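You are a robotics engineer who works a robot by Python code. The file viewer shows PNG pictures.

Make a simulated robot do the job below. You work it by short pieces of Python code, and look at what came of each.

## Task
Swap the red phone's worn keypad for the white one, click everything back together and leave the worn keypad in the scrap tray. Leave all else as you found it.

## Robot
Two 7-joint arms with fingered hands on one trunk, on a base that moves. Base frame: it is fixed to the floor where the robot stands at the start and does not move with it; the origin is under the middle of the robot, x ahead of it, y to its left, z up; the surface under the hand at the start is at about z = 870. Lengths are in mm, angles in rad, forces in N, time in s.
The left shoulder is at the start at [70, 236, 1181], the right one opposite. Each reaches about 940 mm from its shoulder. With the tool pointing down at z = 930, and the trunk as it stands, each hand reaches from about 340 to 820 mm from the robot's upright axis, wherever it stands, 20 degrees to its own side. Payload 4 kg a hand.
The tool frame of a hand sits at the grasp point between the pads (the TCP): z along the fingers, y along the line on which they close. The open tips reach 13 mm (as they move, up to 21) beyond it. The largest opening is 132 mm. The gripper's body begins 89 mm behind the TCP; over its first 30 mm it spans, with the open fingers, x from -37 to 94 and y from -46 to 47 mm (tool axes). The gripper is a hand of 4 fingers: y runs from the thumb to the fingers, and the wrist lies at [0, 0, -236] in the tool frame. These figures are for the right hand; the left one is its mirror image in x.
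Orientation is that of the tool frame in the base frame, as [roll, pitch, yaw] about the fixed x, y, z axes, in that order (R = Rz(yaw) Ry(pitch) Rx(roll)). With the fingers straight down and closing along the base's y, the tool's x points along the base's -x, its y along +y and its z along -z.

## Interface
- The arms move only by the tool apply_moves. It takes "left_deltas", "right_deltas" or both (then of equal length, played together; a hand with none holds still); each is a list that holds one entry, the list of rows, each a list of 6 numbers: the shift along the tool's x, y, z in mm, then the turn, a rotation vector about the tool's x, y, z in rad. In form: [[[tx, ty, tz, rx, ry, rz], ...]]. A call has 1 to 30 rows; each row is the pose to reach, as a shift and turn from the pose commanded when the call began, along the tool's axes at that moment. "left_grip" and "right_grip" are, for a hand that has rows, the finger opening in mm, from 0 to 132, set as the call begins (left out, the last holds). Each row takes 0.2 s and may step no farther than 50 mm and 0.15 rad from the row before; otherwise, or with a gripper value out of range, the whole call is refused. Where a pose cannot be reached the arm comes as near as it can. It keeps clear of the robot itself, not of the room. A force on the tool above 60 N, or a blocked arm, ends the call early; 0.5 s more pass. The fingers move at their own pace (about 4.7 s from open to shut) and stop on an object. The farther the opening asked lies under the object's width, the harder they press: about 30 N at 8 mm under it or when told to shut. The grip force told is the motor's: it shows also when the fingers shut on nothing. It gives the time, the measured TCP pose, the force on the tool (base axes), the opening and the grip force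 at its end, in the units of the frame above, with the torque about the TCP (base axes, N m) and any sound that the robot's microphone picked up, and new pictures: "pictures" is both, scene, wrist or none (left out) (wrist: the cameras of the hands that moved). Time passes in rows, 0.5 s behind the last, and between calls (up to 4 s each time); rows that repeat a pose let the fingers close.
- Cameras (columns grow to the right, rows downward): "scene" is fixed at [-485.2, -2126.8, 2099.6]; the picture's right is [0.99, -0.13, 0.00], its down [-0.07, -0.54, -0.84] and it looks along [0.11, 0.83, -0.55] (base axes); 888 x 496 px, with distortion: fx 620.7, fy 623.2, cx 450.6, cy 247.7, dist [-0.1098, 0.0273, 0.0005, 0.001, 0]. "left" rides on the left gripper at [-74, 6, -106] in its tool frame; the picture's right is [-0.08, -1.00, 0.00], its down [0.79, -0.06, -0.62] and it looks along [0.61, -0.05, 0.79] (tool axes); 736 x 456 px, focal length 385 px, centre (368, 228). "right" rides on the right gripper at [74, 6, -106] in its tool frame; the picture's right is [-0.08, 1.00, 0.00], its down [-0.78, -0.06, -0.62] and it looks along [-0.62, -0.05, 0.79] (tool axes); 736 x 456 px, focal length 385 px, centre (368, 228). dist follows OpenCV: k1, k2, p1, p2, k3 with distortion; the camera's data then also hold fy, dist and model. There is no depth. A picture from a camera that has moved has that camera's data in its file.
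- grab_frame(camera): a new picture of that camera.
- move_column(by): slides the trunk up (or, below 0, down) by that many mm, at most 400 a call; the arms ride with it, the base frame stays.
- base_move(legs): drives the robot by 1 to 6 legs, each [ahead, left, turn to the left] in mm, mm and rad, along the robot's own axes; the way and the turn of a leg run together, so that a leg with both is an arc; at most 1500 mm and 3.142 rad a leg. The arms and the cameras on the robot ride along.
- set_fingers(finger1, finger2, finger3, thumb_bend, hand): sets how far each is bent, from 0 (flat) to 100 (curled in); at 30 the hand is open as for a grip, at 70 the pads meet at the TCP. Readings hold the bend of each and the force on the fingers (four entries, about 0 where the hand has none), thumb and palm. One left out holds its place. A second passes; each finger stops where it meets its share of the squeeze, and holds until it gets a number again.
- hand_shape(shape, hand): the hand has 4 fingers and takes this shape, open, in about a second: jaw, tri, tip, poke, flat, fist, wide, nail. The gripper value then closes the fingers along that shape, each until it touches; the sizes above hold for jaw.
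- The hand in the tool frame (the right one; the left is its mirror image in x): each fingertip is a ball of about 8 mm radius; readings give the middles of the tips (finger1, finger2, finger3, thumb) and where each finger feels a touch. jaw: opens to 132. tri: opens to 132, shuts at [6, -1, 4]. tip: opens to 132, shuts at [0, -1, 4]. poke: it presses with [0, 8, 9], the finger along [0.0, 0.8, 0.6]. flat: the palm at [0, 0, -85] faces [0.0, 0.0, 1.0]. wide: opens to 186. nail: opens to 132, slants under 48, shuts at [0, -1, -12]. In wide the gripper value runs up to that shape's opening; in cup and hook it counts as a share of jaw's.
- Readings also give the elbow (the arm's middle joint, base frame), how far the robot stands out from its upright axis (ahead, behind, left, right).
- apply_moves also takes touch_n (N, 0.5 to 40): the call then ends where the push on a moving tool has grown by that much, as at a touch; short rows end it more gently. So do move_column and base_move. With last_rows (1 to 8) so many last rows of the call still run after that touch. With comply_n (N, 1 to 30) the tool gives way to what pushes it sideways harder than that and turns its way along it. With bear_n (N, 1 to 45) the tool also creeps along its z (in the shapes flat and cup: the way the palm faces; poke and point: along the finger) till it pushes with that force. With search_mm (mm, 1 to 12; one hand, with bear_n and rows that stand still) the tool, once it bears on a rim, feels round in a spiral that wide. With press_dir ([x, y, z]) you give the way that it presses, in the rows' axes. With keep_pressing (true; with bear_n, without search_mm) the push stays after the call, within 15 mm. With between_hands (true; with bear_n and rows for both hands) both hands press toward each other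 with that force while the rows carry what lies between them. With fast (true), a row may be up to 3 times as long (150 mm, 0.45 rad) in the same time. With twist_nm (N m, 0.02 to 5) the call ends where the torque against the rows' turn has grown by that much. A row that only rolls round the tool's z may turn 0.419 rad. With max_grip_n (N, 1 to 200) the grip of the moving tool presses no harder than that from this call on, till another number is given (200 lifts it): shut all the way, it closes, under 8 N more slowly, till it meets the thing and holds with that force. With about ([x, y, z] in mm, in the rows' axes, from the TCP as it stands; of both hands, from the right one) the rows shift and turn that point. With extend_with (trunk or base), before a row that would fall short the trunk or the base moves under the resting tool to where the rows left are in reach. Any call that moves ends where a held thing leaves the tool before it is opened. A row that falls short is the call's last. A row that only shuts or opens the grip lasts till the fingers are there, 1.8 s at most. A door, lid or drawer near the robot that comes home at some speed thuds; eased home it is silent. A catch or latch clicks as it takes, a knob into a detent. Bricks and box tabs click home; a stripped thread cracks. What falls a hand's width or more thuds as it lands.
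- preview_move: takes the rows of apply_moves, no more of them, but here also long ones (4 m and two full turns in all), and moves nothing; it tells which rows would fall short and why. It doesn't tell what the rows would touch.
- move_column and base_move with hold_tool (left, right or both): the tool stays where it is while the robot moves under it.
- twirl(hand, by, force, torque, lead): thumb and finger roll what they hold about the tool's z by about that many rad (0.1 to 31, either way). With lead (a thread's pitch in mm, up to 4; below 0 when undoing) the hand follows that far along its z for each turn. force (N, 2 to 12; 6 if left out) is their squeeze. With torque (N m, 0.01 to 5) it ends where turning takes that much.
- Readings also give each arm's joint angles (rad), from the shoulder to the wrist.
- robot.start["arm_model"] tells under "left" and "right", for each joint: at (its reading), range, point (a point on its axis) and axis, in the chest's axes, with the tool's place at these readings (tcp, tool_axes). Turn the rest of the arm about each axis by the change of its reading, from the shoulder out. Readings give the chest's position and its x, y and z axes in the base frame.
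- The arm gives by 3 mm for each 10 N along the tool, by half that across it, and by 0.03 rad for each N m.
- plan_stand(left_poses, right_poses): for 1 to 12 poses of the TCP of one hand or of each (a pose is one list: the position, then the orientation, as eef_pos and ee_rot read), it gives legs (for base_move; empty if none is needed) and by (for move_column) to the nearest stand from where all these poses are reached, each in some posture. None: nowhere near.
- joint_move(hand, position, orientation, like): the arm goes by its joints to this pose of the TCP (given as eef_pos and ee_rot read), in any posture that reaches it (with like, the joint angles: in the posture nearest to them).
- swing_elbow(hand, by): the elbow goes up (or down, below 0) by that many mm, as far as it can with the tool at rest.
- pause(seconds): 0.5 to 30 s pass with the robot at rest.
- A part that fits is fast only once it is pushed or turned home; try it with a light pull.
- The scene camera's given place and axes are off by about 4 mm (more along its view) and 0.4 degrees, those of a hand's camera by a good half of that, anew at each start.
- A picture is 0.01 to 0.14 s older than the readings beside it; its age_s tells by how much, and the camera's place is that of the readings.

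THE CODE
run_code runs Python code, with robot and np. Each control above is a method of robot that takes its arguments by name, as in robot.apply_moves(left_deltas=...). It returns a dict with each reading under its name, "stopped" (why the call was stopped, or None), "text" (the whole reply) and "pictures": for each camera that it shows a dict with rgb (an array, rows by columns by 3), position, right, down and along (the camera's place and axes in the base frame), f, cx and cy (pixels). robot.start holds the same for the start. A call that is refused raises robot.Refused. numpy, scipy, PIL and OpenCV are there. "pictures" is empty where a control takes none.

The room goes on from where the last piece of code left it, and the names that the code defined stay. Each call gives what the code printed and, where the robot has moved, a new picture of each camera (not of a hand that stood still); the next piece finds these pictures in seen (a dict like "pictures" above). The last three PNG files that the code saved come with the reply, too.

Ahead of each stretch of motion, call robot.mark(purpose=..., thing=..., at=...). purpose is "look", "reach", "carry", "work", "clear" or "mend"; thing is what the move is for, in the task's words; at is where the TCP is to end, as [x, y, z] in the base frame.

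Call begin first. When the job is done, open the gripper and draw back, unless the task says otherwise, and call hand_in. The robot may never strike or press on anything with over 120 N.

Request:
begin()

```text
The code runs in /workdir/runs/start0.
clock: 0.0
left_eef_pos: [521.8, 201.8, 1129.6]
left_ee_rot: [-3.141, -0.002, 3.141]
left_wrist_force: [0.0, -0.4, -0.2]
left_torque: [0.01, 0.02, 0.01]
left_grip_width: 131.7
left_grasp_force: 0.1
left_shape: jaw
left_bend: [30.0, 30.0, 30.0, 30.0]
left_finger forces: [0.1, 0.0, 0.0, 0.0, 0.0, 0.0]
left_fingertips: [[-22.9, 73.5, 4.8], [-0.7, 73.4, 5.4], [23.2, 74.1, 4.9], [-0.2, -75.9, 4.1]]
left_joint angles: [2.491, 0.49, -2.152, 1.651, -1.461, 0.77, -2.176]
left_elbow: [273.9, 375.2, 1424.2]
right_eef_pos: [603.7, -247.9, 1033.7]
right_ee_rot: [-3.141, -0.001, -3.141]
right_wrist_force: [0.3, 0.1, 0.4]
right_torque: [0.01, -0.01, 0.02]
right_grip_width: 132.1
right_grasp_force: 0.2
right_shape: jaw
right_bend: [30.0, 30.0, 30.0, 30.0]
right_finger forces: [0.1, 0.0, 0.0, 0.0, 0.0, 0.0]
right_fingertips: [[22.8, 74.1, 4.5], [0.0, 74.6, 5.4], [-23.3, 74.1, 5.4], [0.0, -74.8, 3.5]]
right_joint angles: [2.176, 0.51, -2.112, 1.389, -1.461, 0.546, 0.764]
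right_elbow: [337.5, -383.8, 1349.3]
trunk travel left (down, up): [-661.0, 279.0]
robot x, y, heading: [-0.9, 5.3, 0.004]
stands out: [658.0, 288.0, 458.0, 466.0]
chest position: [4.6, 0.3, 1181.7]
chest axes: [[1.0, 0.0, -0.0038], [0.0, 1.0, 0.0001], [0.0038, -0.0001, 1.0]]
at 0 s; pictures: scene, right, left
```

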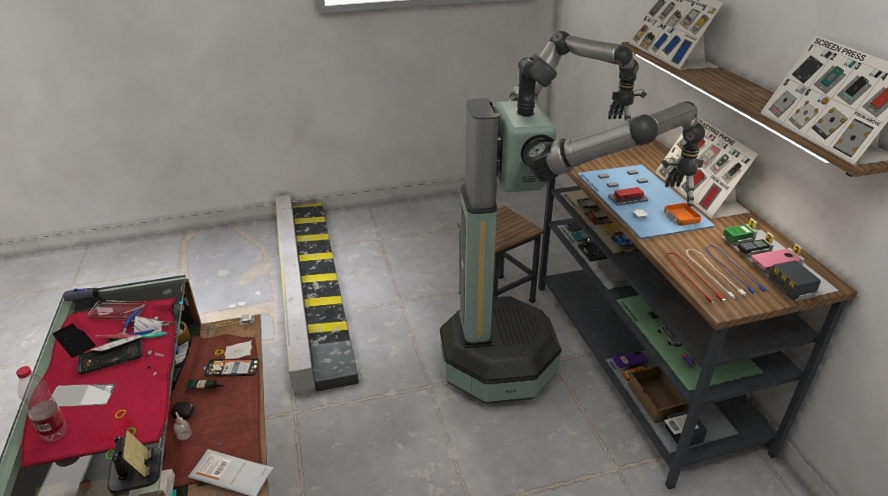

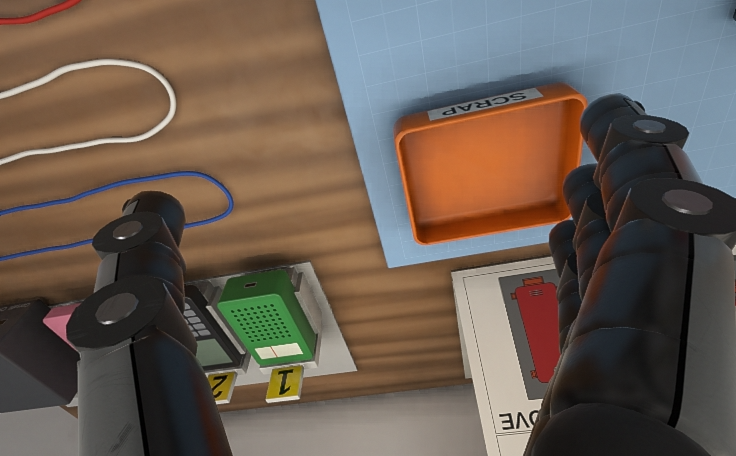

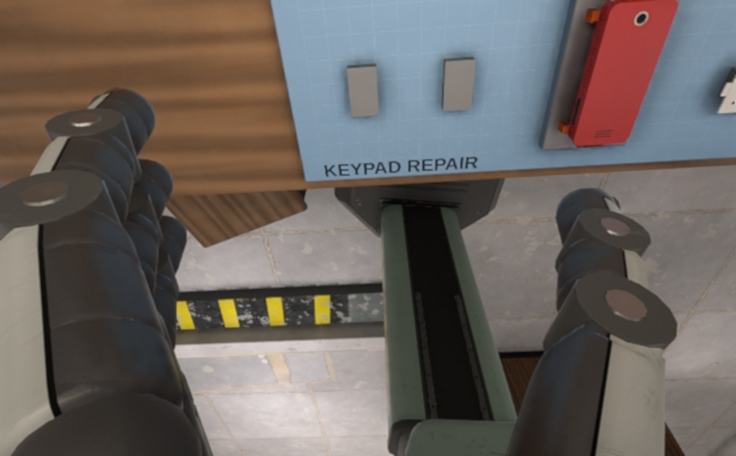

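```python
from PIL import Image
import cv2, json
print(robot.start.keys())
P=robot.start['pictures']
for k,v in P.items():
    print(k,{a:(b if a!='rgb' else b.shape) for a,b in v.items()})
def crop(rgb,x0,y0,x1,y1,s,name,rot=0):
    im=Image.fromarray(np.asarray(rgb).astype(np.uint8)).crop((x0,y0,x1,y1))
    im=im.resize((int(im.width*s),int(im.height*s)),Image.LANCZOS)
    if rot: im=im.rotate(rot,expand=True)
    im.save(name)
crop(P['scene']['rgb'],560,100,800,260,6,'a.png')
crop(P['left']['rgb'],480,0,736,180,4,'b.png')
crop(P['scene']['rgb'],610,0,888,180,5,'c.png')
print(robot.start['arm_model'])
```

```text
dict_keys(['stopped', 'text', 'clock', 'left_eef_pos', 'left_ee_rot', 'left_wrist_force', 'left_torque', 'left_grip_width', 'left_grasp_force', 'left_shape', 'left_bend', 'left_finger forces', 'left_fingertips', 'left_joint angles', 'left_elbow', 'right_eef_pos', 'right_ee_rot', 'right_wrist_force', 'right_torque', 'right_grip_width', 'right_grasp_force', 'right_shape', 'right_bend', 'right_finger forces', 'right_fingertips', 'right_joint angles', 'right_elbow', 'trunk travel left (down, up)', 'robot x, y, heading', 'stands out', 'chest position', 'chest axes', 'pictures', 'arm_model'])
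scene {'position': array([ -485.2, -2126.8,  2099.6]), 'right': array([ 0.9918, -0.1276,  0.    ]), 'down': array([-0.0697, -0.5418, -0.8376]), 'along': array([ 0.1069,  0.8307, -0.5463]), 'f': 620.7, 'cx': 450.6, 'cy': 247.7, 'fy': 623.2, 'dist': array([-0.1098,  0.0273,  0.0005,  0.001 ,  0.    ]), 'model': 'radial', 'age_s': 0.109, 'rgb': (496, 888, 3)}
right {'position': array([ 529.4, -243.6, 1138.4]), 'right': array([7.930e-02, 9.969e-01, 1.000e-04]), 'down': array([ 0.7853, -0.0625,  0.616 ]), 'along': array([ 0.614 , -0.0488, -0.7878]), 'f': 384.8, 'cx': 368.0, 'cy': 228.0, 'age_s': 0.019, 'rgb': (456, 736, 3)}
left {'position': array([ 595.9,  207.9, 1236. ]), 'right': array([ 7.950e-02, -9.969e-01, -7.000e-04]), 'down': array([-0.7834, -0.0629,  0.6183]), 'along': array([-0.6164, -0.0486, -0.786 ]), 'f': 384.8, 'cx': 368.0, 'cy': 228.0, 'age_s': 0.033, 'rgb': (456, 736, 3)}
{'left': {'at': [2.49058, 0.48956, -2.15199, 1.65178, -1.46136, 0.77021, -2.17712], 'range': [[-1.15192, 2.96706], [-0.40143, 2.56563], [-2.56563, 2.56563], [0.03491, 2.51327], [-1.46608, 1.46608], [-2.00713, 2.00713], [-3.00197, 3.00197]], 'point': [[65.5, 162.4, 0.5], [65.5, 235.6, 0.5], [120.9, 284.6, 73.9], [271.5, 375.9, 244.5], [466.3, 172.1, 245.7], [511.5, 203.2, 189.6], [511.9, 203.2, 134.6]], 'axis': [[0.0, -1.0, 0.0001], [-0.7978, 0.0001, 0.603], [-0.5321, -0.4704, -0.704], [0.5111, 0.4845, -0.71], [-0.585, -0.4091, -0.7003], [-0.5702, 0.8215, -0.0036], [-0.0066, -0.0002, 1.0]], 'slides': [False, False, False, False, False, False, False], 'tcp': [513.1, 203.3, -46.7], 'tool_axes': [[-1.0, -0.0003, -0.0066], [-0.0003, 1.0, 0.0002], [0.0066, 0.0002, -1.0]]}, 'right': {'at': [2.17625, 0.51033, -2.11132, 1.38841, -1.46119, 0.54716, 0.76533], 'range': [[-1.15192, 2.96706], [-0.40143, 2.56563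], [-2.56563, 2.56563], [0.03491, 2.51327], [-1.46608, 1.46608], [-2.00713, 2.00713], [-3.00197, 3.00197]], 'point': [[65.5, -162.1, 0.5], [65.5, -235.4, 0.6], [140.0, -286.3, 52.6], [334.0, -381.6, 168.3], [564.6, -219.6, 159.9], [593.3, -249.1, 93.1], [593.7, -249.1, 38.1]], 'axis': [[0.0, -1.0, 0.0001], [0.5723, -0.0001, -0.82], [0.7155, -0.4885, 0.4994], [-0.2846, 0.4491, 0.8469], [0.5879, -0.6161, 0.5242], [0.7215, 0.6924, 0.0044], [0.0064, -0.0003, -1.0]], 'slides': [False, False, False, False, False, False, False], 'tcp': [594.8, -249.2, -143.3], 'tool_axes': [[-1.0, 0.0005, -0.0064], [0.0005, 1.0, -0.0003], [0.0064, -0.0003, -1.0]]}}
at 0 s; pictures: a.png, b.png, c.png
```

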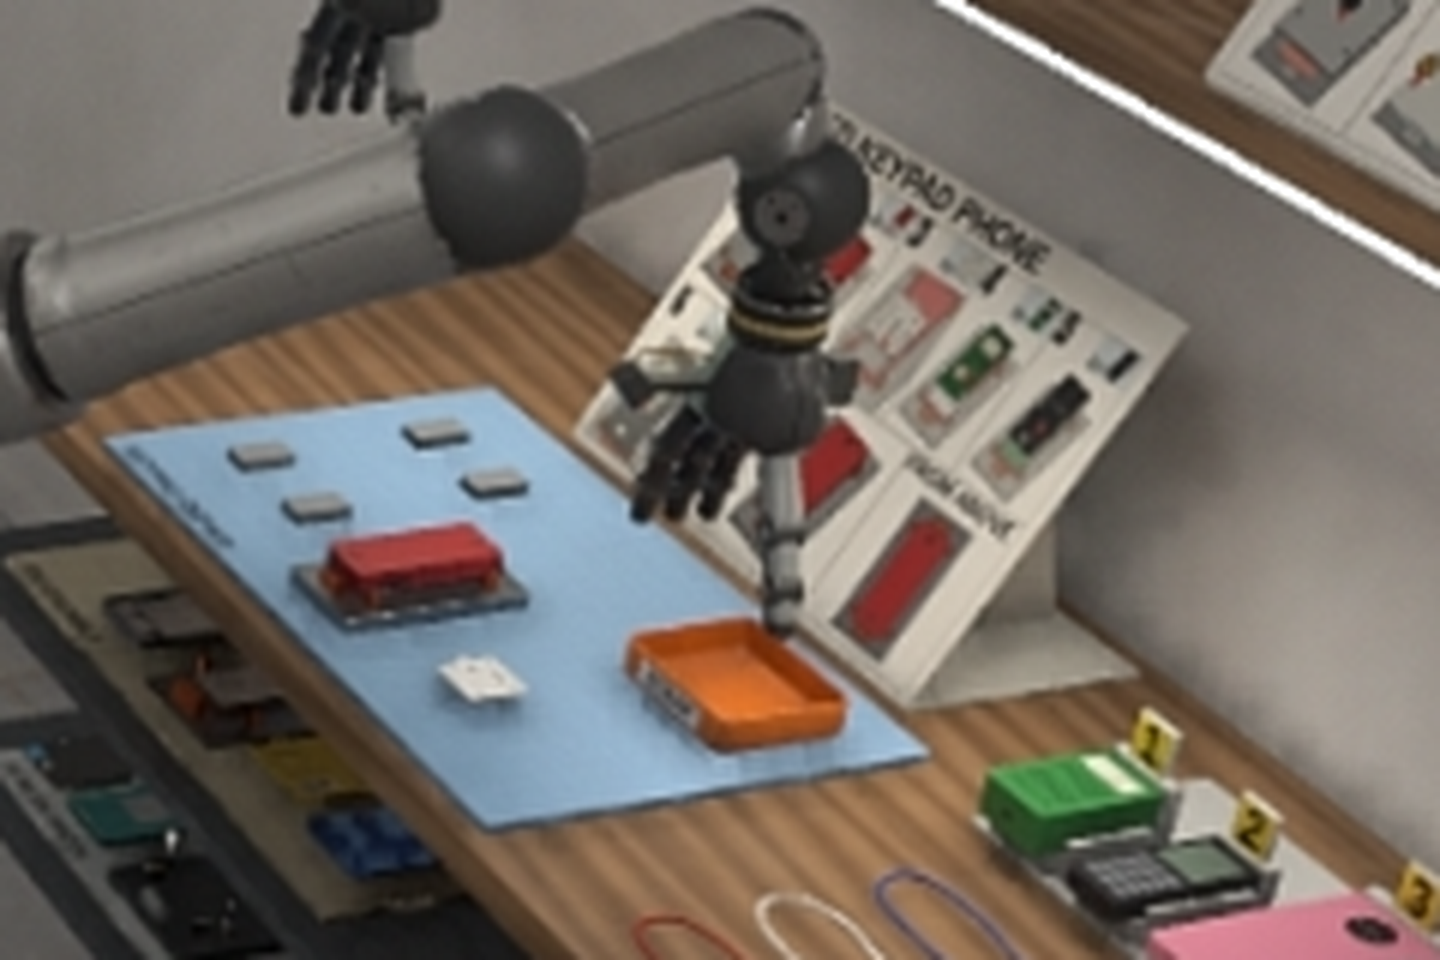

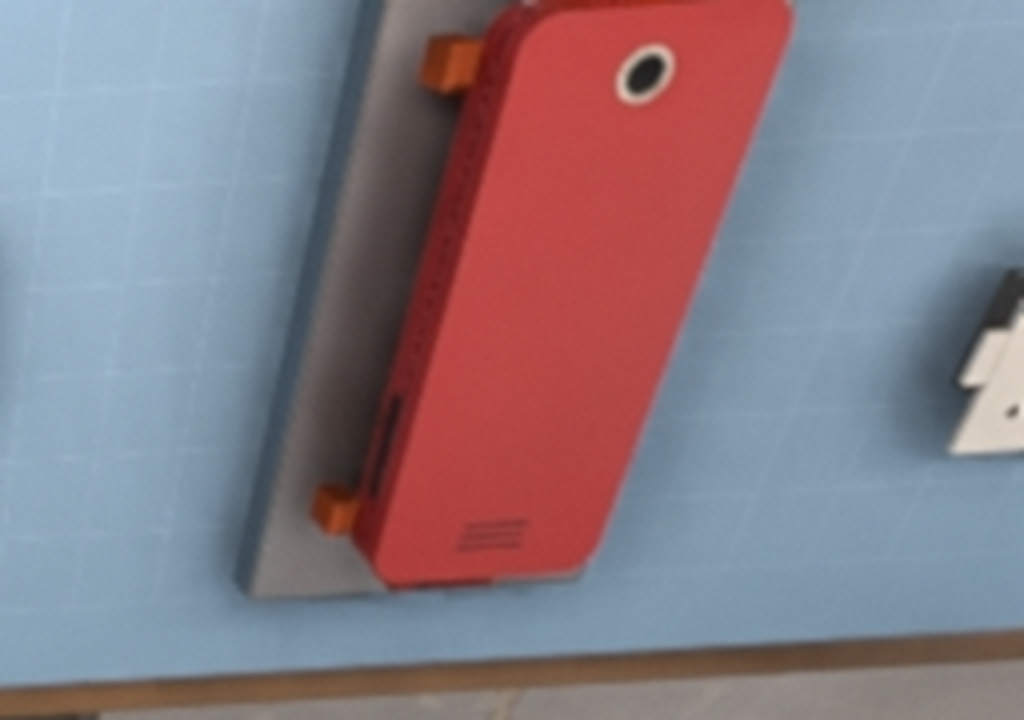

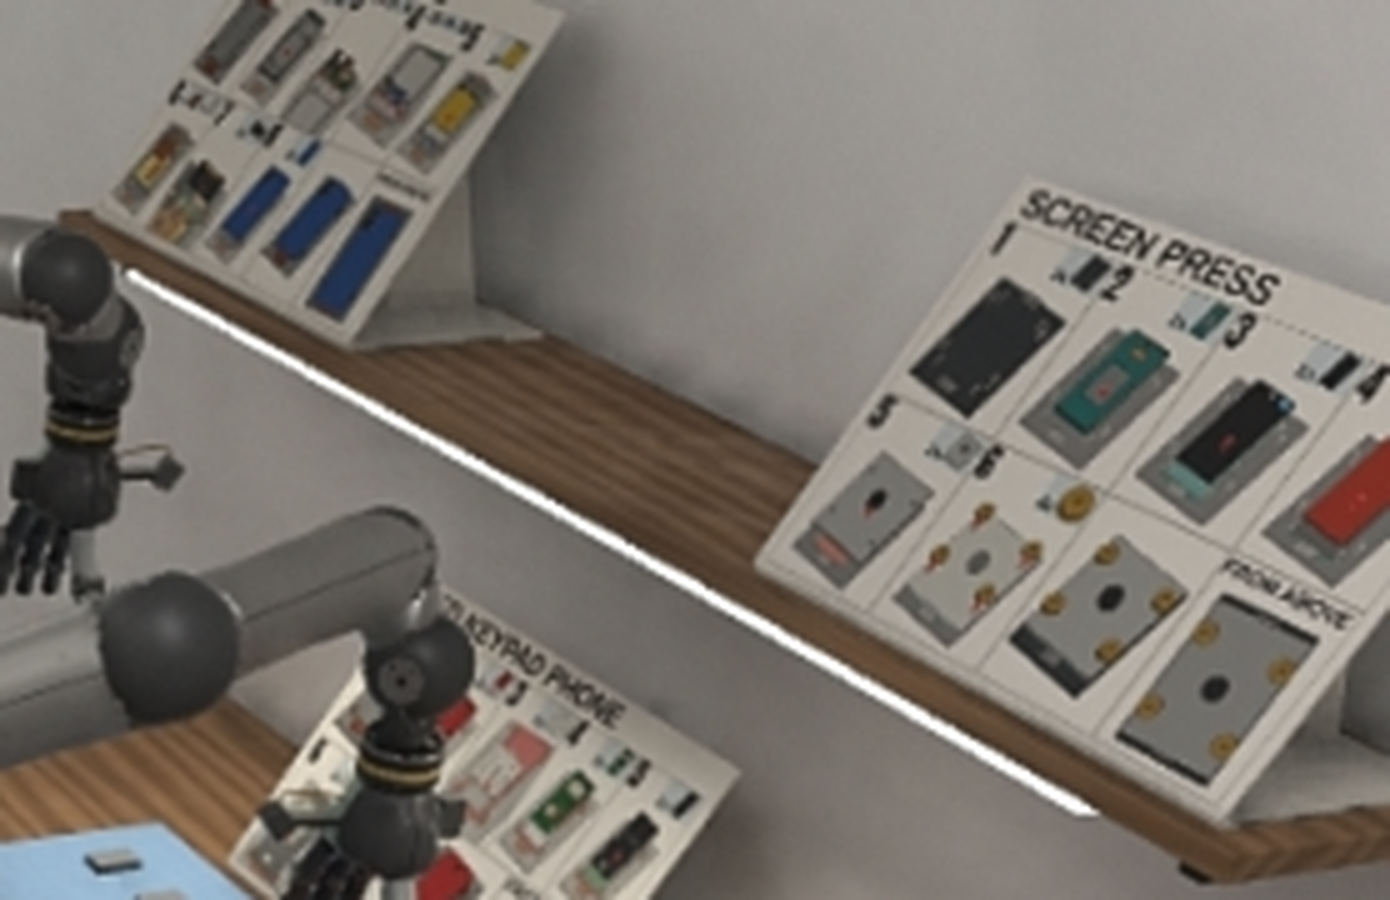

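```python
from scipy.spatial.transform import Rotation as Rot, Slerp
np.set_printoptions(precision=2,suppress=True,linewidth=150)
def ray(c,u,v):
    if 'dist' in c:
        K=np.array([[c['f'],0,c['cx']],[0,c['fy'],c['cy']],[0,0,1]])
        x,y=cv2.undistortPoints(np.array([[[u,v]]],float),K,np.array(c['dist']))[0,0]
    else:
        x=(u-c['cx'])/c['f'];y=(v-c['cy'])/c['f']
    d=np.array(c['along'])+x*np.array(c['right'])+y*np.array(c['down'])
    return np.array(c['position'],float),d/np.linalg.norm(d)
def onz(c,u,v,z):
    o,d=ray(c,u,v); return o+d*(z-o[2])/d[2]
def proj(c,p):
    q=np.array(p,float)-c['position']; x,y,z=q@c['right'],q@c['down'],q@c['along']
    x/=z;y/=z
    if 'dist' in c:
        k1,k2,p1,p2,k3=c['dist'];r2=x*x+y*y;f=1+k1*r2+k2*r2*r2
        x,y=x*f+2*p1*x*y+p2*(r2+2*x*x),y*f+p1*(r2+2*y*y)+2*p2*x*y
        return np.array([c['cx']+c['f']*x,c['cy']+c['fy']*y])
    return np.array([c['cx']+c['f']*x,c['cy']+c['f']*y])
def tri(obs):
    A=np.zeros((3,3));b=np.zeros(3)
    for c,u,v in obs:
        o,d=ray(c,u,v);M=np.eye(3)-np.outer(d,d);A+=M;b+=M@o
    p=np.linalg.solve(A,b)
    return p,[proj(c,p)-[u,v] for c,u,v in obs]
S0,R0,L0=P['scene'],P['right'],P['left']
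def sc(u,v): return 560+u/6,100+v/6
for n,(u,v),z in [('matNL',(105,440),872),('matFL',(490,388),872),('matFR',(928,755),872),('matNR',(485,828),872),('phone',(415,548),900),('white',(483,677),880),('tray',(735,680),885),('cardR',(910,708),870),('cardL',(578,437),870),('p1',(262,452),878),('p2',(317,503),878),('p3',(436,430),878),('p4',(495,480),878)]:
    print(n,onz(S0,*sc(u,v),z))
print('left')
for n,(u,v),z in [('matNL',(305,181),872),('p1',(363,90),878),('p2',(459,84),878),('cam',(641,18),900),('spk',(603,134),900),('plateNL',(543,149),878)]:
    print(n,onz(L0,u,v,z))
print('right')
for n,(u,v),z in [('matFR',(388,268),872),('cardR',(453,272),872),('tray',(490,165),872)]:
    print(n,onz(R0,u,v,z))
print(tri([(S0,*sc(928,755)),(R0,388,268)]))
print(tri([(S0,*sc(105,440)),(L0,305,181)]))
for y in (-150,-200,-230):
    o,d=ray(S0,*sc(1188,325)); print(o+d*(y-o[1])/d[1])
```

```text
matNL [393.83 267.92 872.  ]
matFL [719.2  321.06 872.  ]
matFR [ 797.21 -236.83  872.  ]
matNR [ 470.09 -285.12  872.  ]
phone [539.34  26.22 900.  ]
white [ 534.74 -117.63  880.  ]
tray [ 698.83 -150.04  885.  ]
cardR [ 816.5  -175.18  870.  ]
cardL [755.56 236.24 870.  ]
p1 [499.92 223.56 878.  ]
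p2 [512.33 140.1  878.  ]
p3 [643.86 244.07 878.  ]
p4 [656.6  160.17 878.  ]
left
matNL [370.36 259.58 872.  ]
p1 [476.36 203.25 878.  ]
p2 [488.79 116.14 878.  ]
cam [556.3  -7.8 900. ]
spk [460.97 -22.22 900.  ]
plateNL [431.49  16.19 878.  ]
right
matFR [ 786.96 -244.88  872.  ]
cardR [ 797.27 -182.6   872.  ]
tray [ 682.46 -160.41  872.  ]
(array([ 789.03, -245.01,  874.94]), [array([-0.74,  0.6 ]), array([0.09, 3.7 ])])
(array([383.57, 254.42, 883.53]), [array([-1.02, -0.85]), array([ 3.23, -4.71])])
[ 964.   -150.   1129.57]
[ 927.34 -200.   1154.1 ]
[ 905.35 -230.   1168.82]
at 0 s; pictures: none, as the robot has not moved
```

```python
RD=np.diag([-1.,1,-1])
def Rz(a): return Rot.from_euler('z',a).as_matrix()
def Ry(a): return Rot.from_euler('y',a).as_matrix()
def Rx(a): return Rot.from_euler('x',a).as_matrix()
def ori(yaw,pitch=0,roll=0): return Rz(np.radians(yaw))@Ry(-np.radians(pitch))@Rx(np.radians(roll))@RD
last=robot.start
def meas(h,r=None):
    r=r or last
    return np.array(r[h+'_eef_pos'],float),Rot.from_euler('xyz',r[h+'_ee_rot']).as_matrix()
cmd={h:meas(h) for h in ('left','right')}
def show(r,h='right'):
    print('t',r['clock'],'stopped',r['stopped'])
    for k in ('eef_pos','ee_rot','wrist_force','torque','grip_width','grasp_force','bend','finger forces','fingertips'):
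        print('  ',k,r.get(h+'_'+k))
    for k in r:
        if k not in robot.start and k!='pictures': print('  +',k,r[k])
def path_rows(h,wps,step=30,astep=0.1,ease=True,smooth=True,nmin=2):
    p0,R0_=cmd[h]
    ps=[p0]+[np.array(w[0],float) for w in wps]; Rs=[R0_]
    for w in wps: Rs.append(Rs[-1] if w[1] is None else w[1])
    seg=[max(np.linalg.norm(ps[i+1]-ps[i])/(wps[i][2] if len(wps[i])>2 else step),Rot.from_matrix(Rs[i].T@Rs[i+1]).magnitude()/astep,1e-6) for i in range(len(wps))]
    T=np.r_[0,np.cumsum(seg)]
    n=max(nmin,int(np.ceil(T[-1]*(1.25 if ease else 1))))
    s=np.arange(1,n+1)/n
    if ease: s=0.5*s+0.5*(3*s**2-2*s**3)
    t=np.clip(s*T[-1],0,T[-1])
    sl=Slerp(T,Rot.from_matrix(Rs))
    rows=[]
    for ti in t:
        p=np.array([np.interp(ti,T,[q[k] for q in ps]) for k in range(3)])
        R=sl(ti).as_matrix()
        rows.append(list(R0_.T@(p-p0))+list(Rot.from_matrix(R0_.T@R).as_rotvec()))
    return [[float(x) for x in r] for r in rows],(ps[-1],Rs[-1])
def go(h,wps,grip=None,step=30,astep=0.1,ease=True,hold=0,nmin=2,**kw):
    global last
    rows,end=path_rows(h,wps,step,astep,ease,nmin=nmin)
    rows+= [rows[-1]]*hold
    a={h+'_deltas':[rows]}
    if grip is not None: a[h+'_grip']=grip
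    r=robot.apply_moves(**a,**kw); last=r
    cmd[h]=end if not r['stopped'] and 'bear_n' not in kw and 'comply_n' not in kw else meas(h,r)
    return r
def prev(h,wps):
    rows,end=path_rows(h,wps)
    return robot.preview_move(**{h+'_deltas':[rows]})['text']
w=[((650,-5,1085),ori(8.5,22))]
print(prev('right',w))
robot.mark(purpose='look',thing="red phone's instruction card",at=[650,-5,1085])
r=go('right',w,pictures='wrist'); show(r)
C1=r['pictures']['right']
crop(C1['rgb'],0,0,736,456,2.2,'a.png',180)
```

```text
every row is in reach
right fingertips at the last pose, as now bent (base frame): [[618.0, 64.0, 1072.0], [639.0, 67.0, 1081.0], [660.0, 70.0, 1089.0], [660.0, -80.0, 1082.0]]
t 3.2 stopped None
   eef_pos [648.3, -7.9, 1084.6]
   ee_rot [-3.141, 0.382, -2.994]
   wrist_force [-0.3, 0.3, 0.0]
   torque [-0.01, 0.02, -0.01]
   grip_width 132.1
   grasp_force 0.0
   bend [30.0, 30.0, 30.0, 30.0]
   finger forces [0.0, 0.0, 0.0, 0.1, 0.0, 0.1]
   fingertips [[22.8, 74.1, 4.5], [0.0, 74.6, 5.4], [-23.3, 74.1, 5.4], [0.0, -74.8, 3.5]]
  + right joints allow a turn about the tool's z of [1.92, -4.538]
at 3 s; pictures: scene, right, a.png
```

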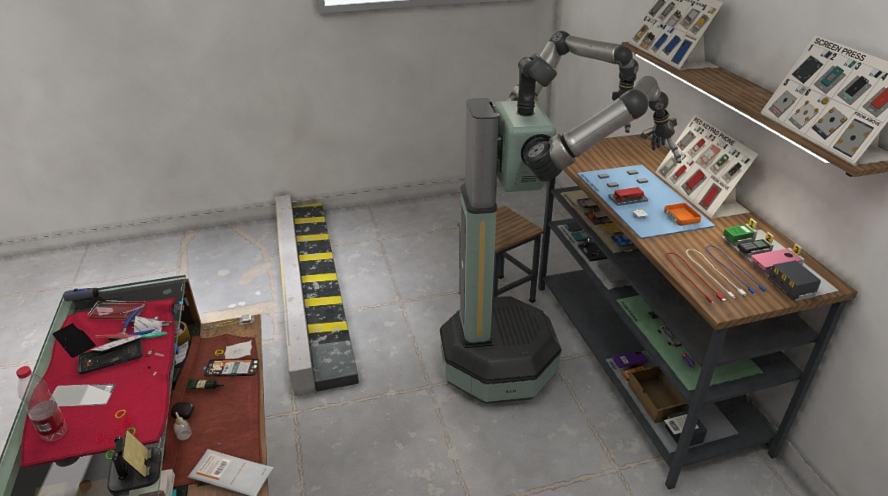

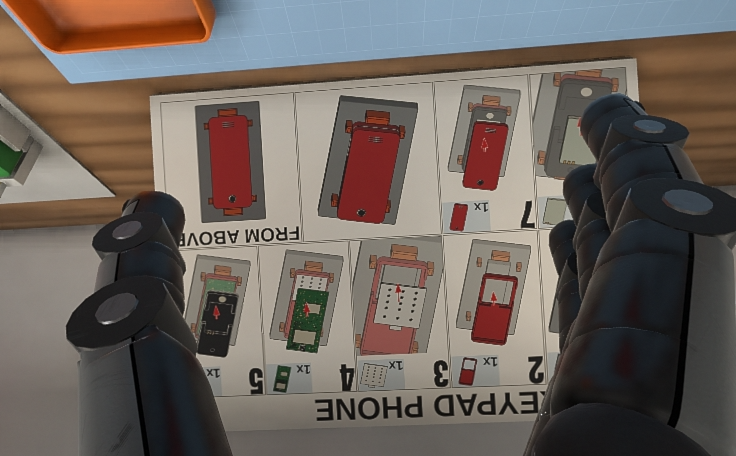

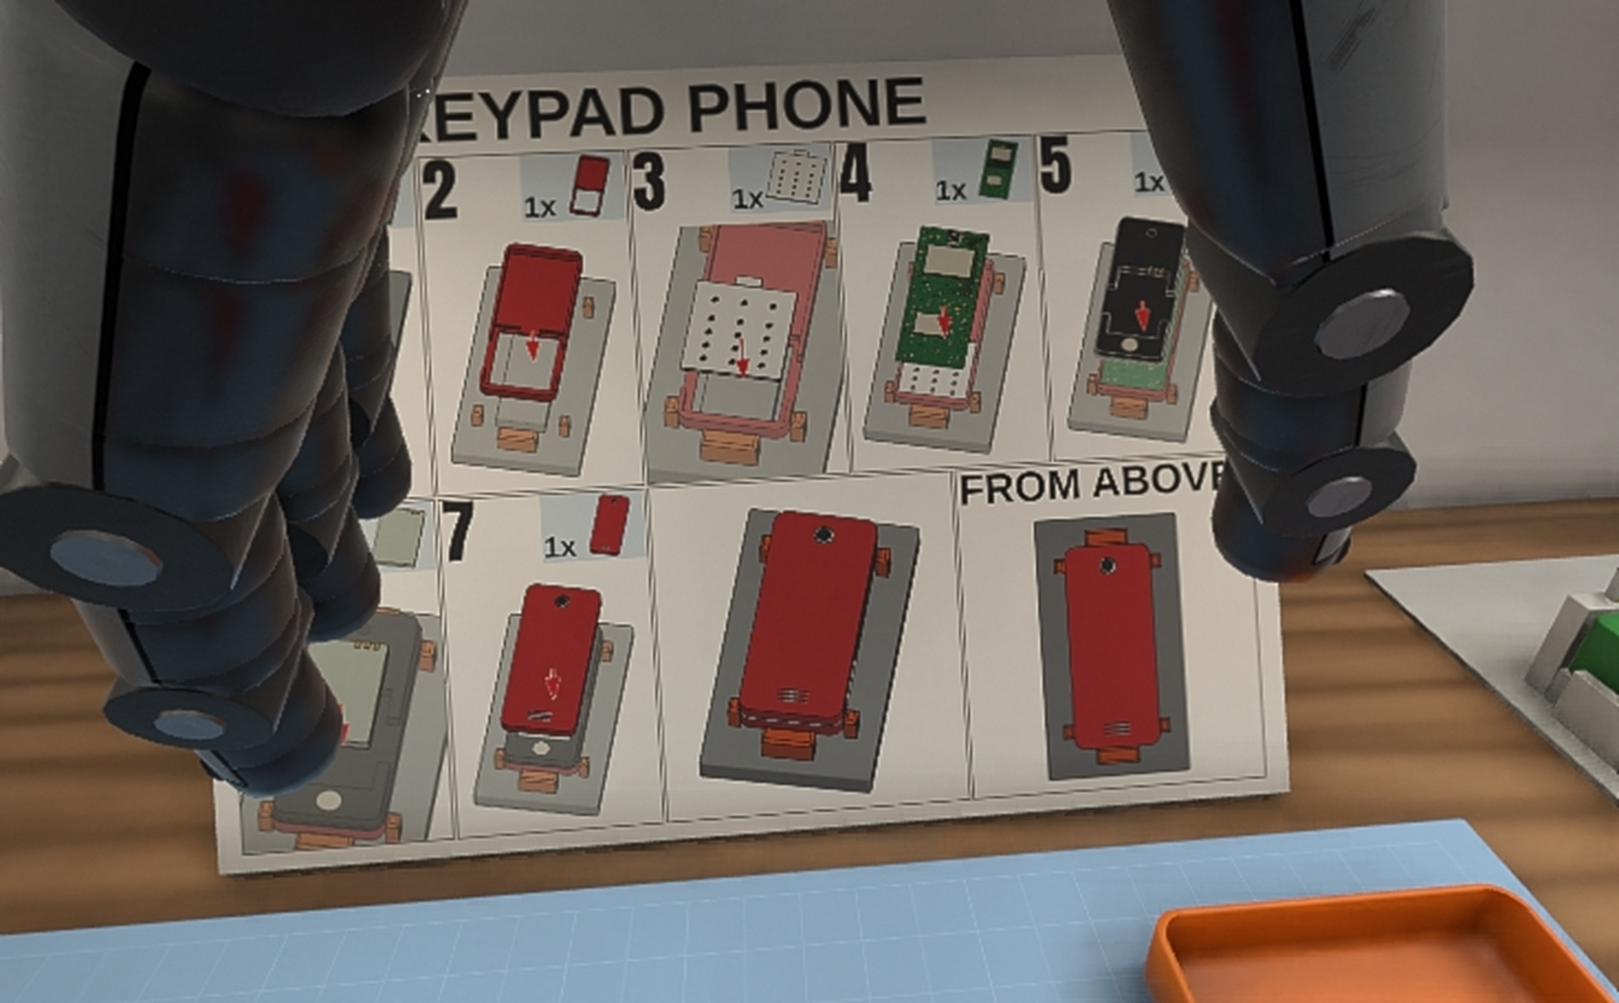

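```python
def snap(cam,n=6):
    fr=[robot.grab_frame(camera=cam)['pictures'][cam] for i in range(n)]
    c=dict(fr[-1]); c['rgb']=np.mean([f['rgb'].astype(float) for f in fr],0).round().clip(0,255).astype(np.uint8)
    return c
r=robot.grab_frame(camera='right'); print(r['text'])
C1=snap('right')
crop(C1['rgb'],340,230,550,400,7,'a.png',180)
crop(C1['rgb'],180,235,360,400,7,'b.png',180)
crop(C1['rgb'],430,60,640,240,7,'c.png',180)
```

```text
taken
at 3 s; pictures: a.png, b.png, c.png
```

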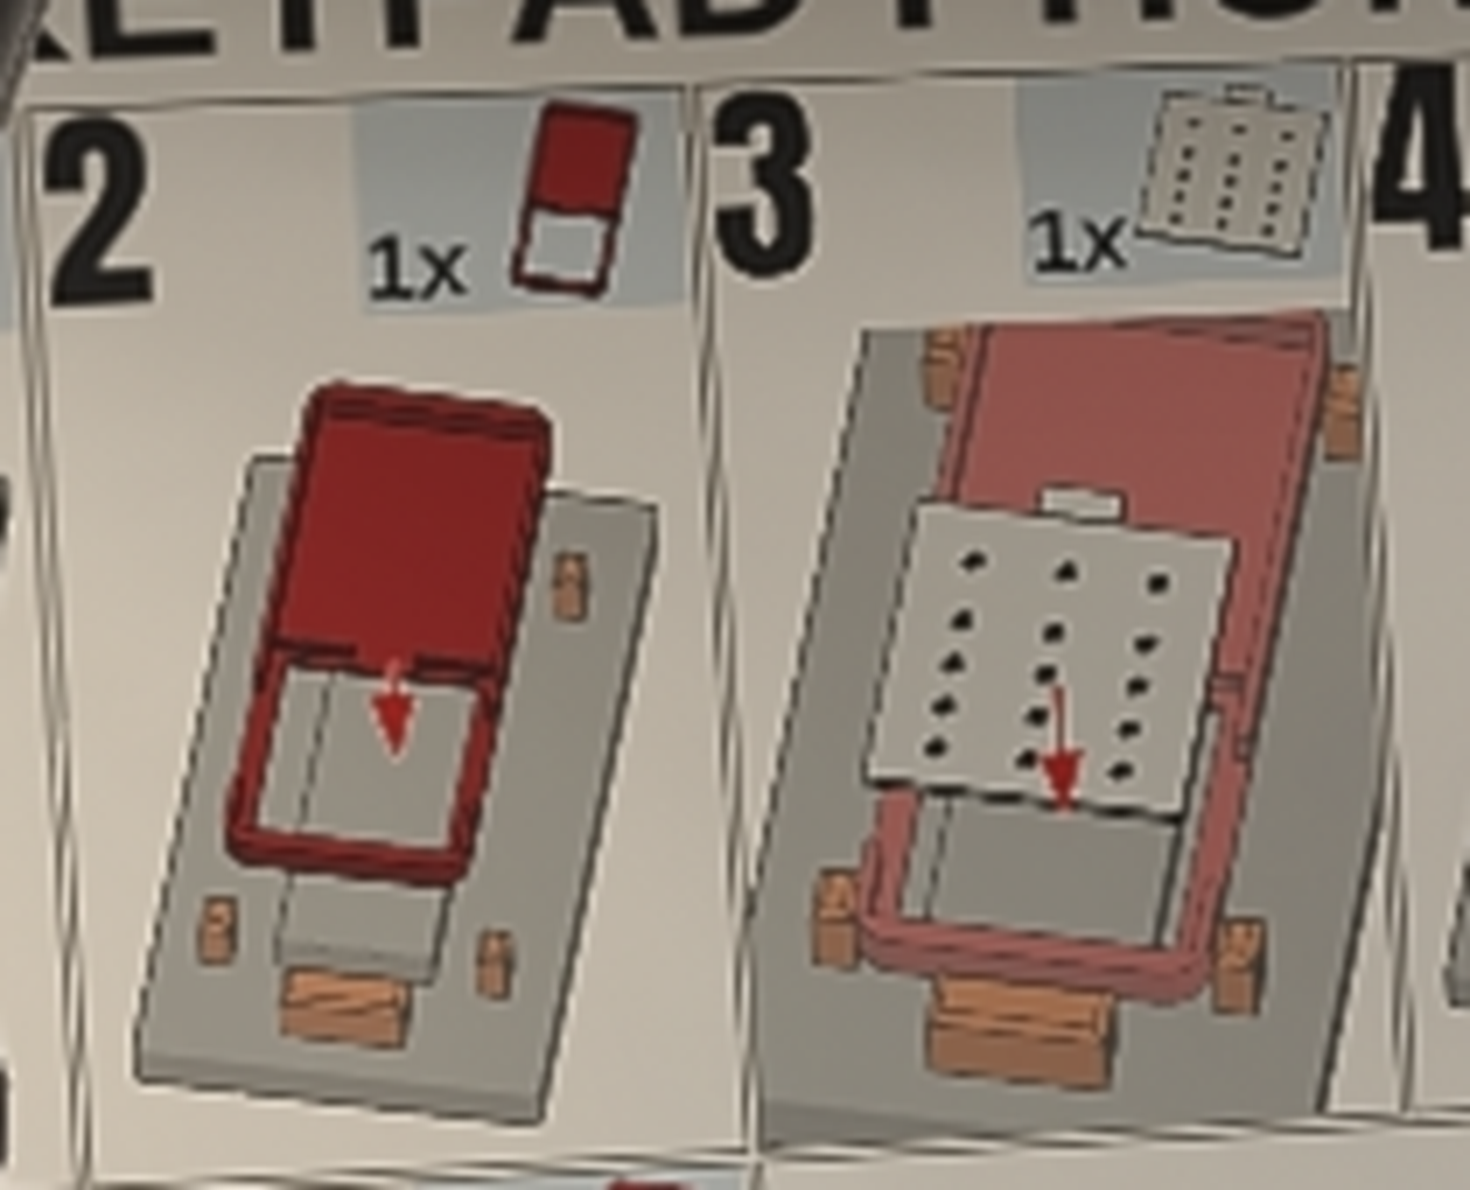

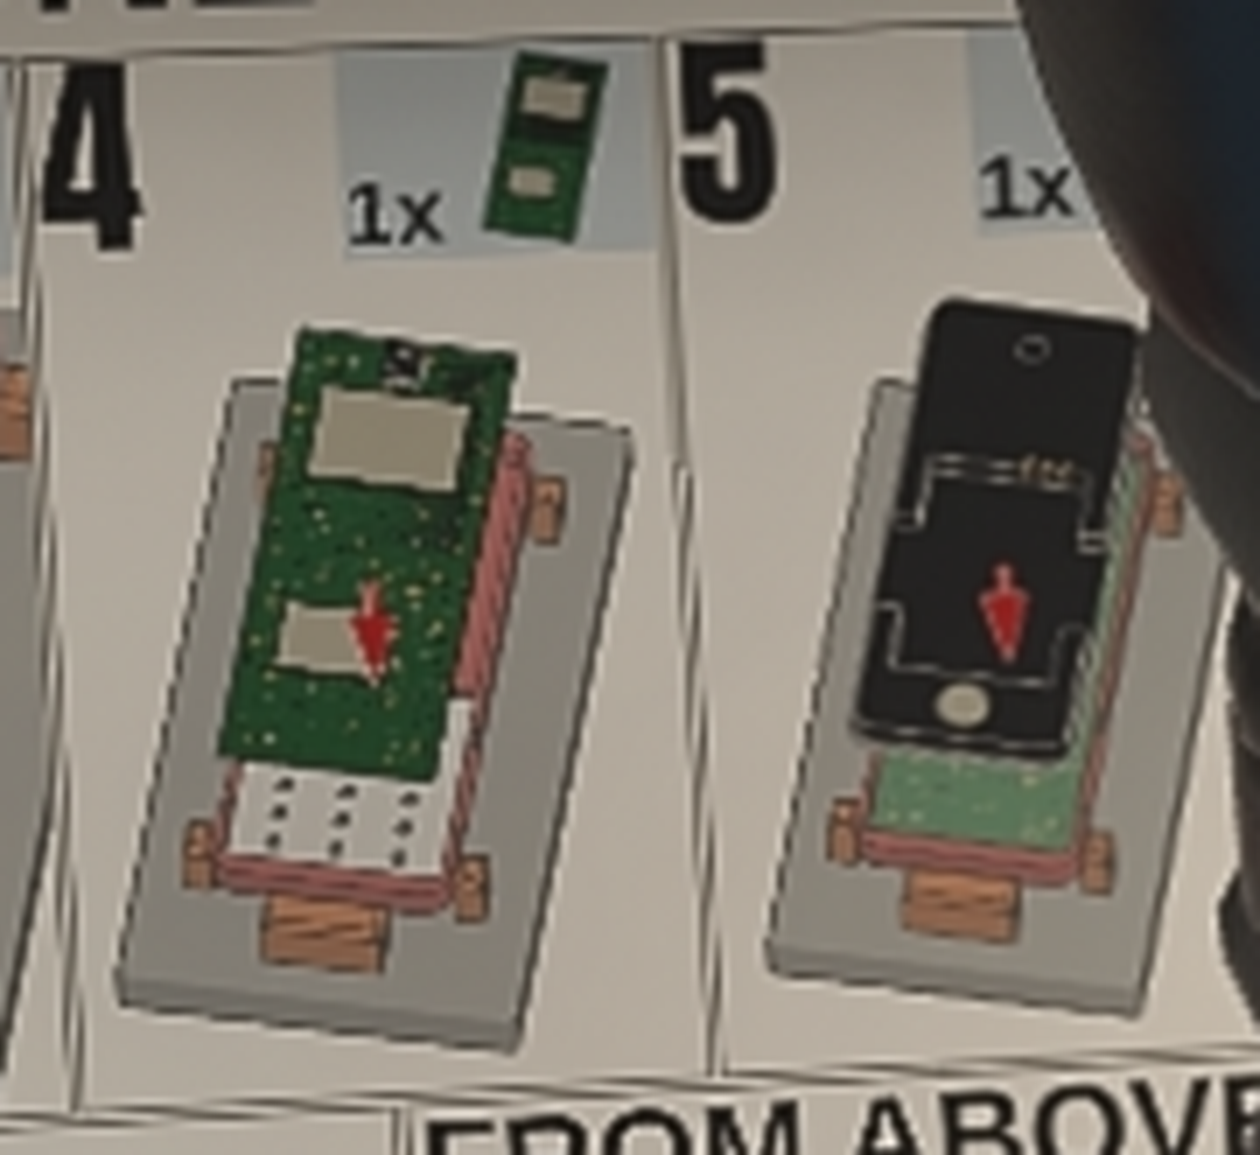

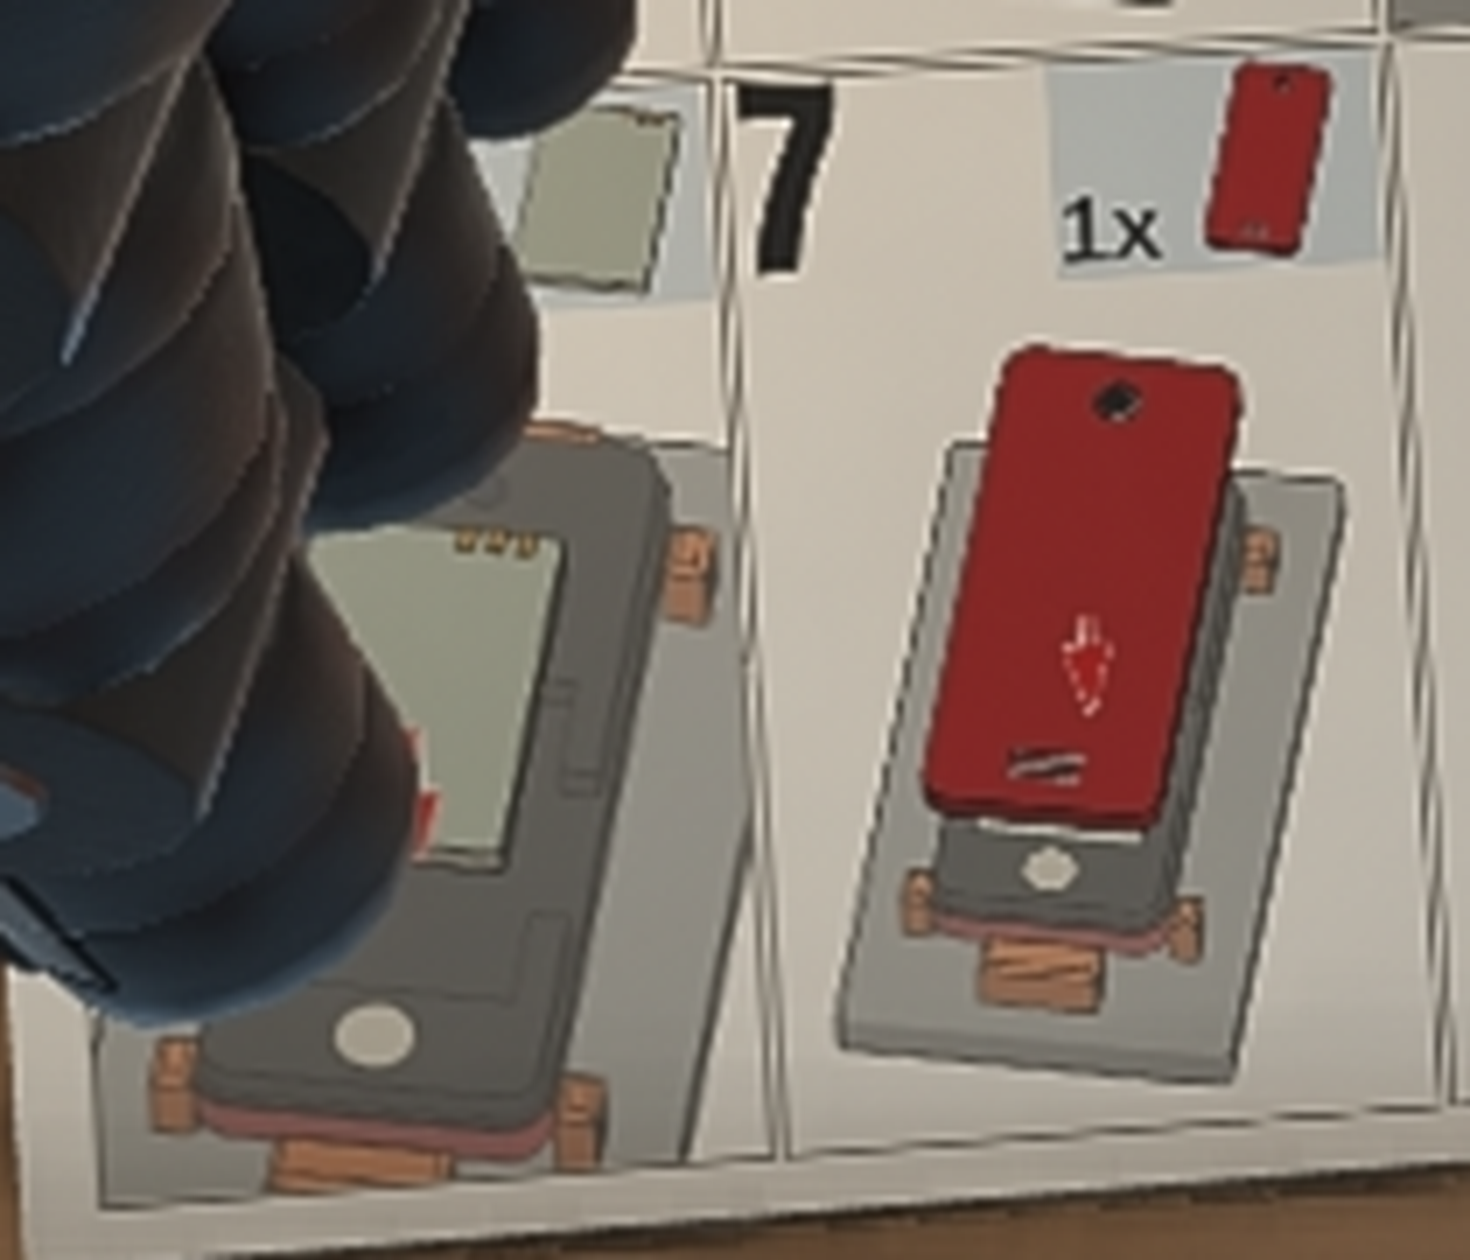

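```python
print(C1['position'], cmd['right'][0]+cmd['right'][1]@np.array([74,6,-106]))
print(R0['position'], meas('right',robot.start)[0]+meas('right',robot.start)[1]@np.array([74,6,-106]))
def go2(wr,wl,**kw):
    global last
    a,ea=path_rows('right',wr); b,eb=path_rows('left',wl)
    n=max(len(a),len(b))
    a,ea=path_rows('right',wr,nmin=n); b,eb=path_rows('left',wl,nmin=n)
    if kw.pop('preview',False): return robot.preview_move(right_deltas=[a],left_deltas=[b])['text']
    r=robot.apply_moves(right_deltas=[a],left_deltas=[b],**kw); last=r
    cmd['right']=ea if not r['stopped'] else meas('right',r)
    cmd['left']=eb if not r['stopped'] else meas('left',r)
    return r
wr=[((470,-20,1020),ori(8.5))]; wl=[((450,400,1010),ori(98.5,-15))]
print(go2(wr,wl,preview=True))
print(robot.plan_stand(right_poses=[[x,y,z,-3.1416,0,-2.993] for x,y,z in [(510,-15,900),(620,222,885),(476,203,885),(633,138,885),(489,116,885),(515,-135,885),(682,-160,890)]])['text'])
```

```text
[ 541.1  -18.2 1155.3] [ 541.98  -15.08 1155.56]
[ 529.4 -243.6 1138.4] [ 529.8  -241.88 1139.77]
every row is in reach
left fingertips at the last pose, as now bent (base frame): [[372.0, 411.0, 1001.0], [376.0, 389.0, 1006.0], [379.0, 367.0, 1012.0], [524.0, 412.0, 1008.0]]
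right fingertips at the last pose, as now bent (base frame): [[434.0, 49.0, 1015.0], [457.0, 52.0, 1015.0], [480.0, 55.0, 1015.0], [479.0, -95.0, 1016.0]]
legs: [[0.0, 0.0, 0.524]]
by: 0.0
at 3 s; pictures: scene
```

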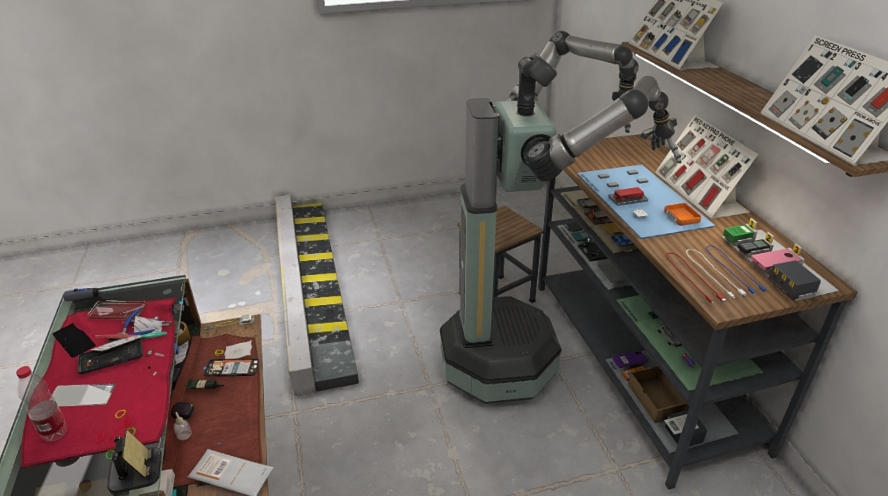

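```python
pts=[(510,-15,900),(620,222,885),(476,203,885),(633,138,885),(489,116,885),(515,-135,885),(682,-160,890)]
for h in ('right','left'):
    for p in pts:
        a=robot.plan_stand(**{h+'_poses':[[*p,-3.1416,0,-2.993]]})
        t=prev(h,[((p[0],p[1],p[2]+60),ori(8.5)),(p,None)])
        print(h,p,a['text'].replace('\n',' '),'|',t.split('\n')[0][:400])
```

```text
right (510, -15, 900) legs: [] by: 0.0 | every row is in reach
right (620, 222, 885) legs: [[75.0, 0.0, 0.0], [0.0, 0.0, 0.524]] by: 0.0 | right hand would fall short: row 7, 8, 9, 10, 11, 12, 13, 14 (row 7: the arm would meet the other arm; short by 25.0 mm and 0.035 rad; no clear posture reaches the last pose from here; it does with the base 141.0 mm ahead and 141.0 to the left; with extend_with the robot looks for a place from which the rows are in reach)
right (476, 203, 885) legs: [[75.0, 0.0, 0.0]] by: 0.0 | right hand would fall short: row 8, 9, 10, 11, 12, 13, 14, 15, 16 (row 8: the arm would meet the other arm; short by 13.0 mm and 0.017 rad; no clear posture reaches the last pose from here; it does with the base 100.0 mm ahead and 0.0 to the left; it does with the tool turned by [0.209, -0.157, 0.0] rad about the base axes; with extend_with the robot looks for a place from which the rows are in re
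right (633, 138, 885) legs: [[75.0, 0.0, 0.0], [0.0, 0.0, 0.262]] by: 0.0 | right hand would fall short: row 7, 8, 9, 10, 11 (row 7: the arm would meet the other arm; short by 29.0 mm and 0.052 rad; no clear posture reaches the last pose from here; it does with the base 71.0 mm ahead and 71.0 to the left; it does with the tool turned by [0.262, 0.035, 0.0] rad about the base axes; with extend_with the robot looks for a place from which the rows are in reach)
right (489, 116, 885) legs: [] by: 100.0 | right hand would fall short: row 9, 10, 11, 12, 13 (row 9: the arm would meet the other arm; short by 22.0 mm and 0.035 rad; the last pose is in reach with the trunk moved by 100.0 mm; with extend_with the robot looks for a place from which the rows are in reach)
right (515, -135, 885) legs: [] by: 0.0 | every row is in reach
right (682, -160, 890) legs: [[75.0, 0.0, 0.0]] by: 0.0 | every row is in reach
left (510, -15, 900) legs: [[75.0, 0.0, 0.0]] by: 0.0 | left hand would fall short: row 7, 8, 9, 10, 11, 12, 13, 14 (row 7: the arm would meet the other arm; short by 9.0 mm and 0.0 rad; the last pose is in reach with the trunk moved by 100.0 mm; with extend_with the robot looks for a place from which the rows are in reach)
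left (620, 222, 885) legs: [] by: 0.0 | every row is in reach
left (476, 203, 885) legs: [] by: 0.0 | every row is in reach
left (633, 138, 885) legs: [] by: 0.0 | every row is in reach
left (489, 116, 885) legs: [] by: 0.0 | every row is in reach
left (515, -135, 885) legs: [[75.0, 0.0, 0.0]] by: 0.0 | left hand would fall short: row 7, 8, 9, 10, 11, 12, 13, 14, 15, 16, 17, 18, 19 (row 7: the arm would meet the other arm; short by 9.0 mm and 0.0 rad; another posture of the arm reaches the last pose; with extend_with the robot looks for a place from which the rows are in reach)
left (682, -160, 890) legs: [[150.0, -225.0, 0.0]] by: 0.0 | left hand would fall short: row 7, 8, 9, 10, 11, 12, 13, 14, 15, 16, 17, 18, 19, 20, 21 (row 7: the arm would meet the other arm; short by 9.0 mm and 0.0 rad; no clear posture reaches the last pose from here; it does with the base 200.0 mm ahead and 0.0 to the left; with extend_with the robot looks for a place from which the rows are in reach)
at 3 s; pictures: scene
```

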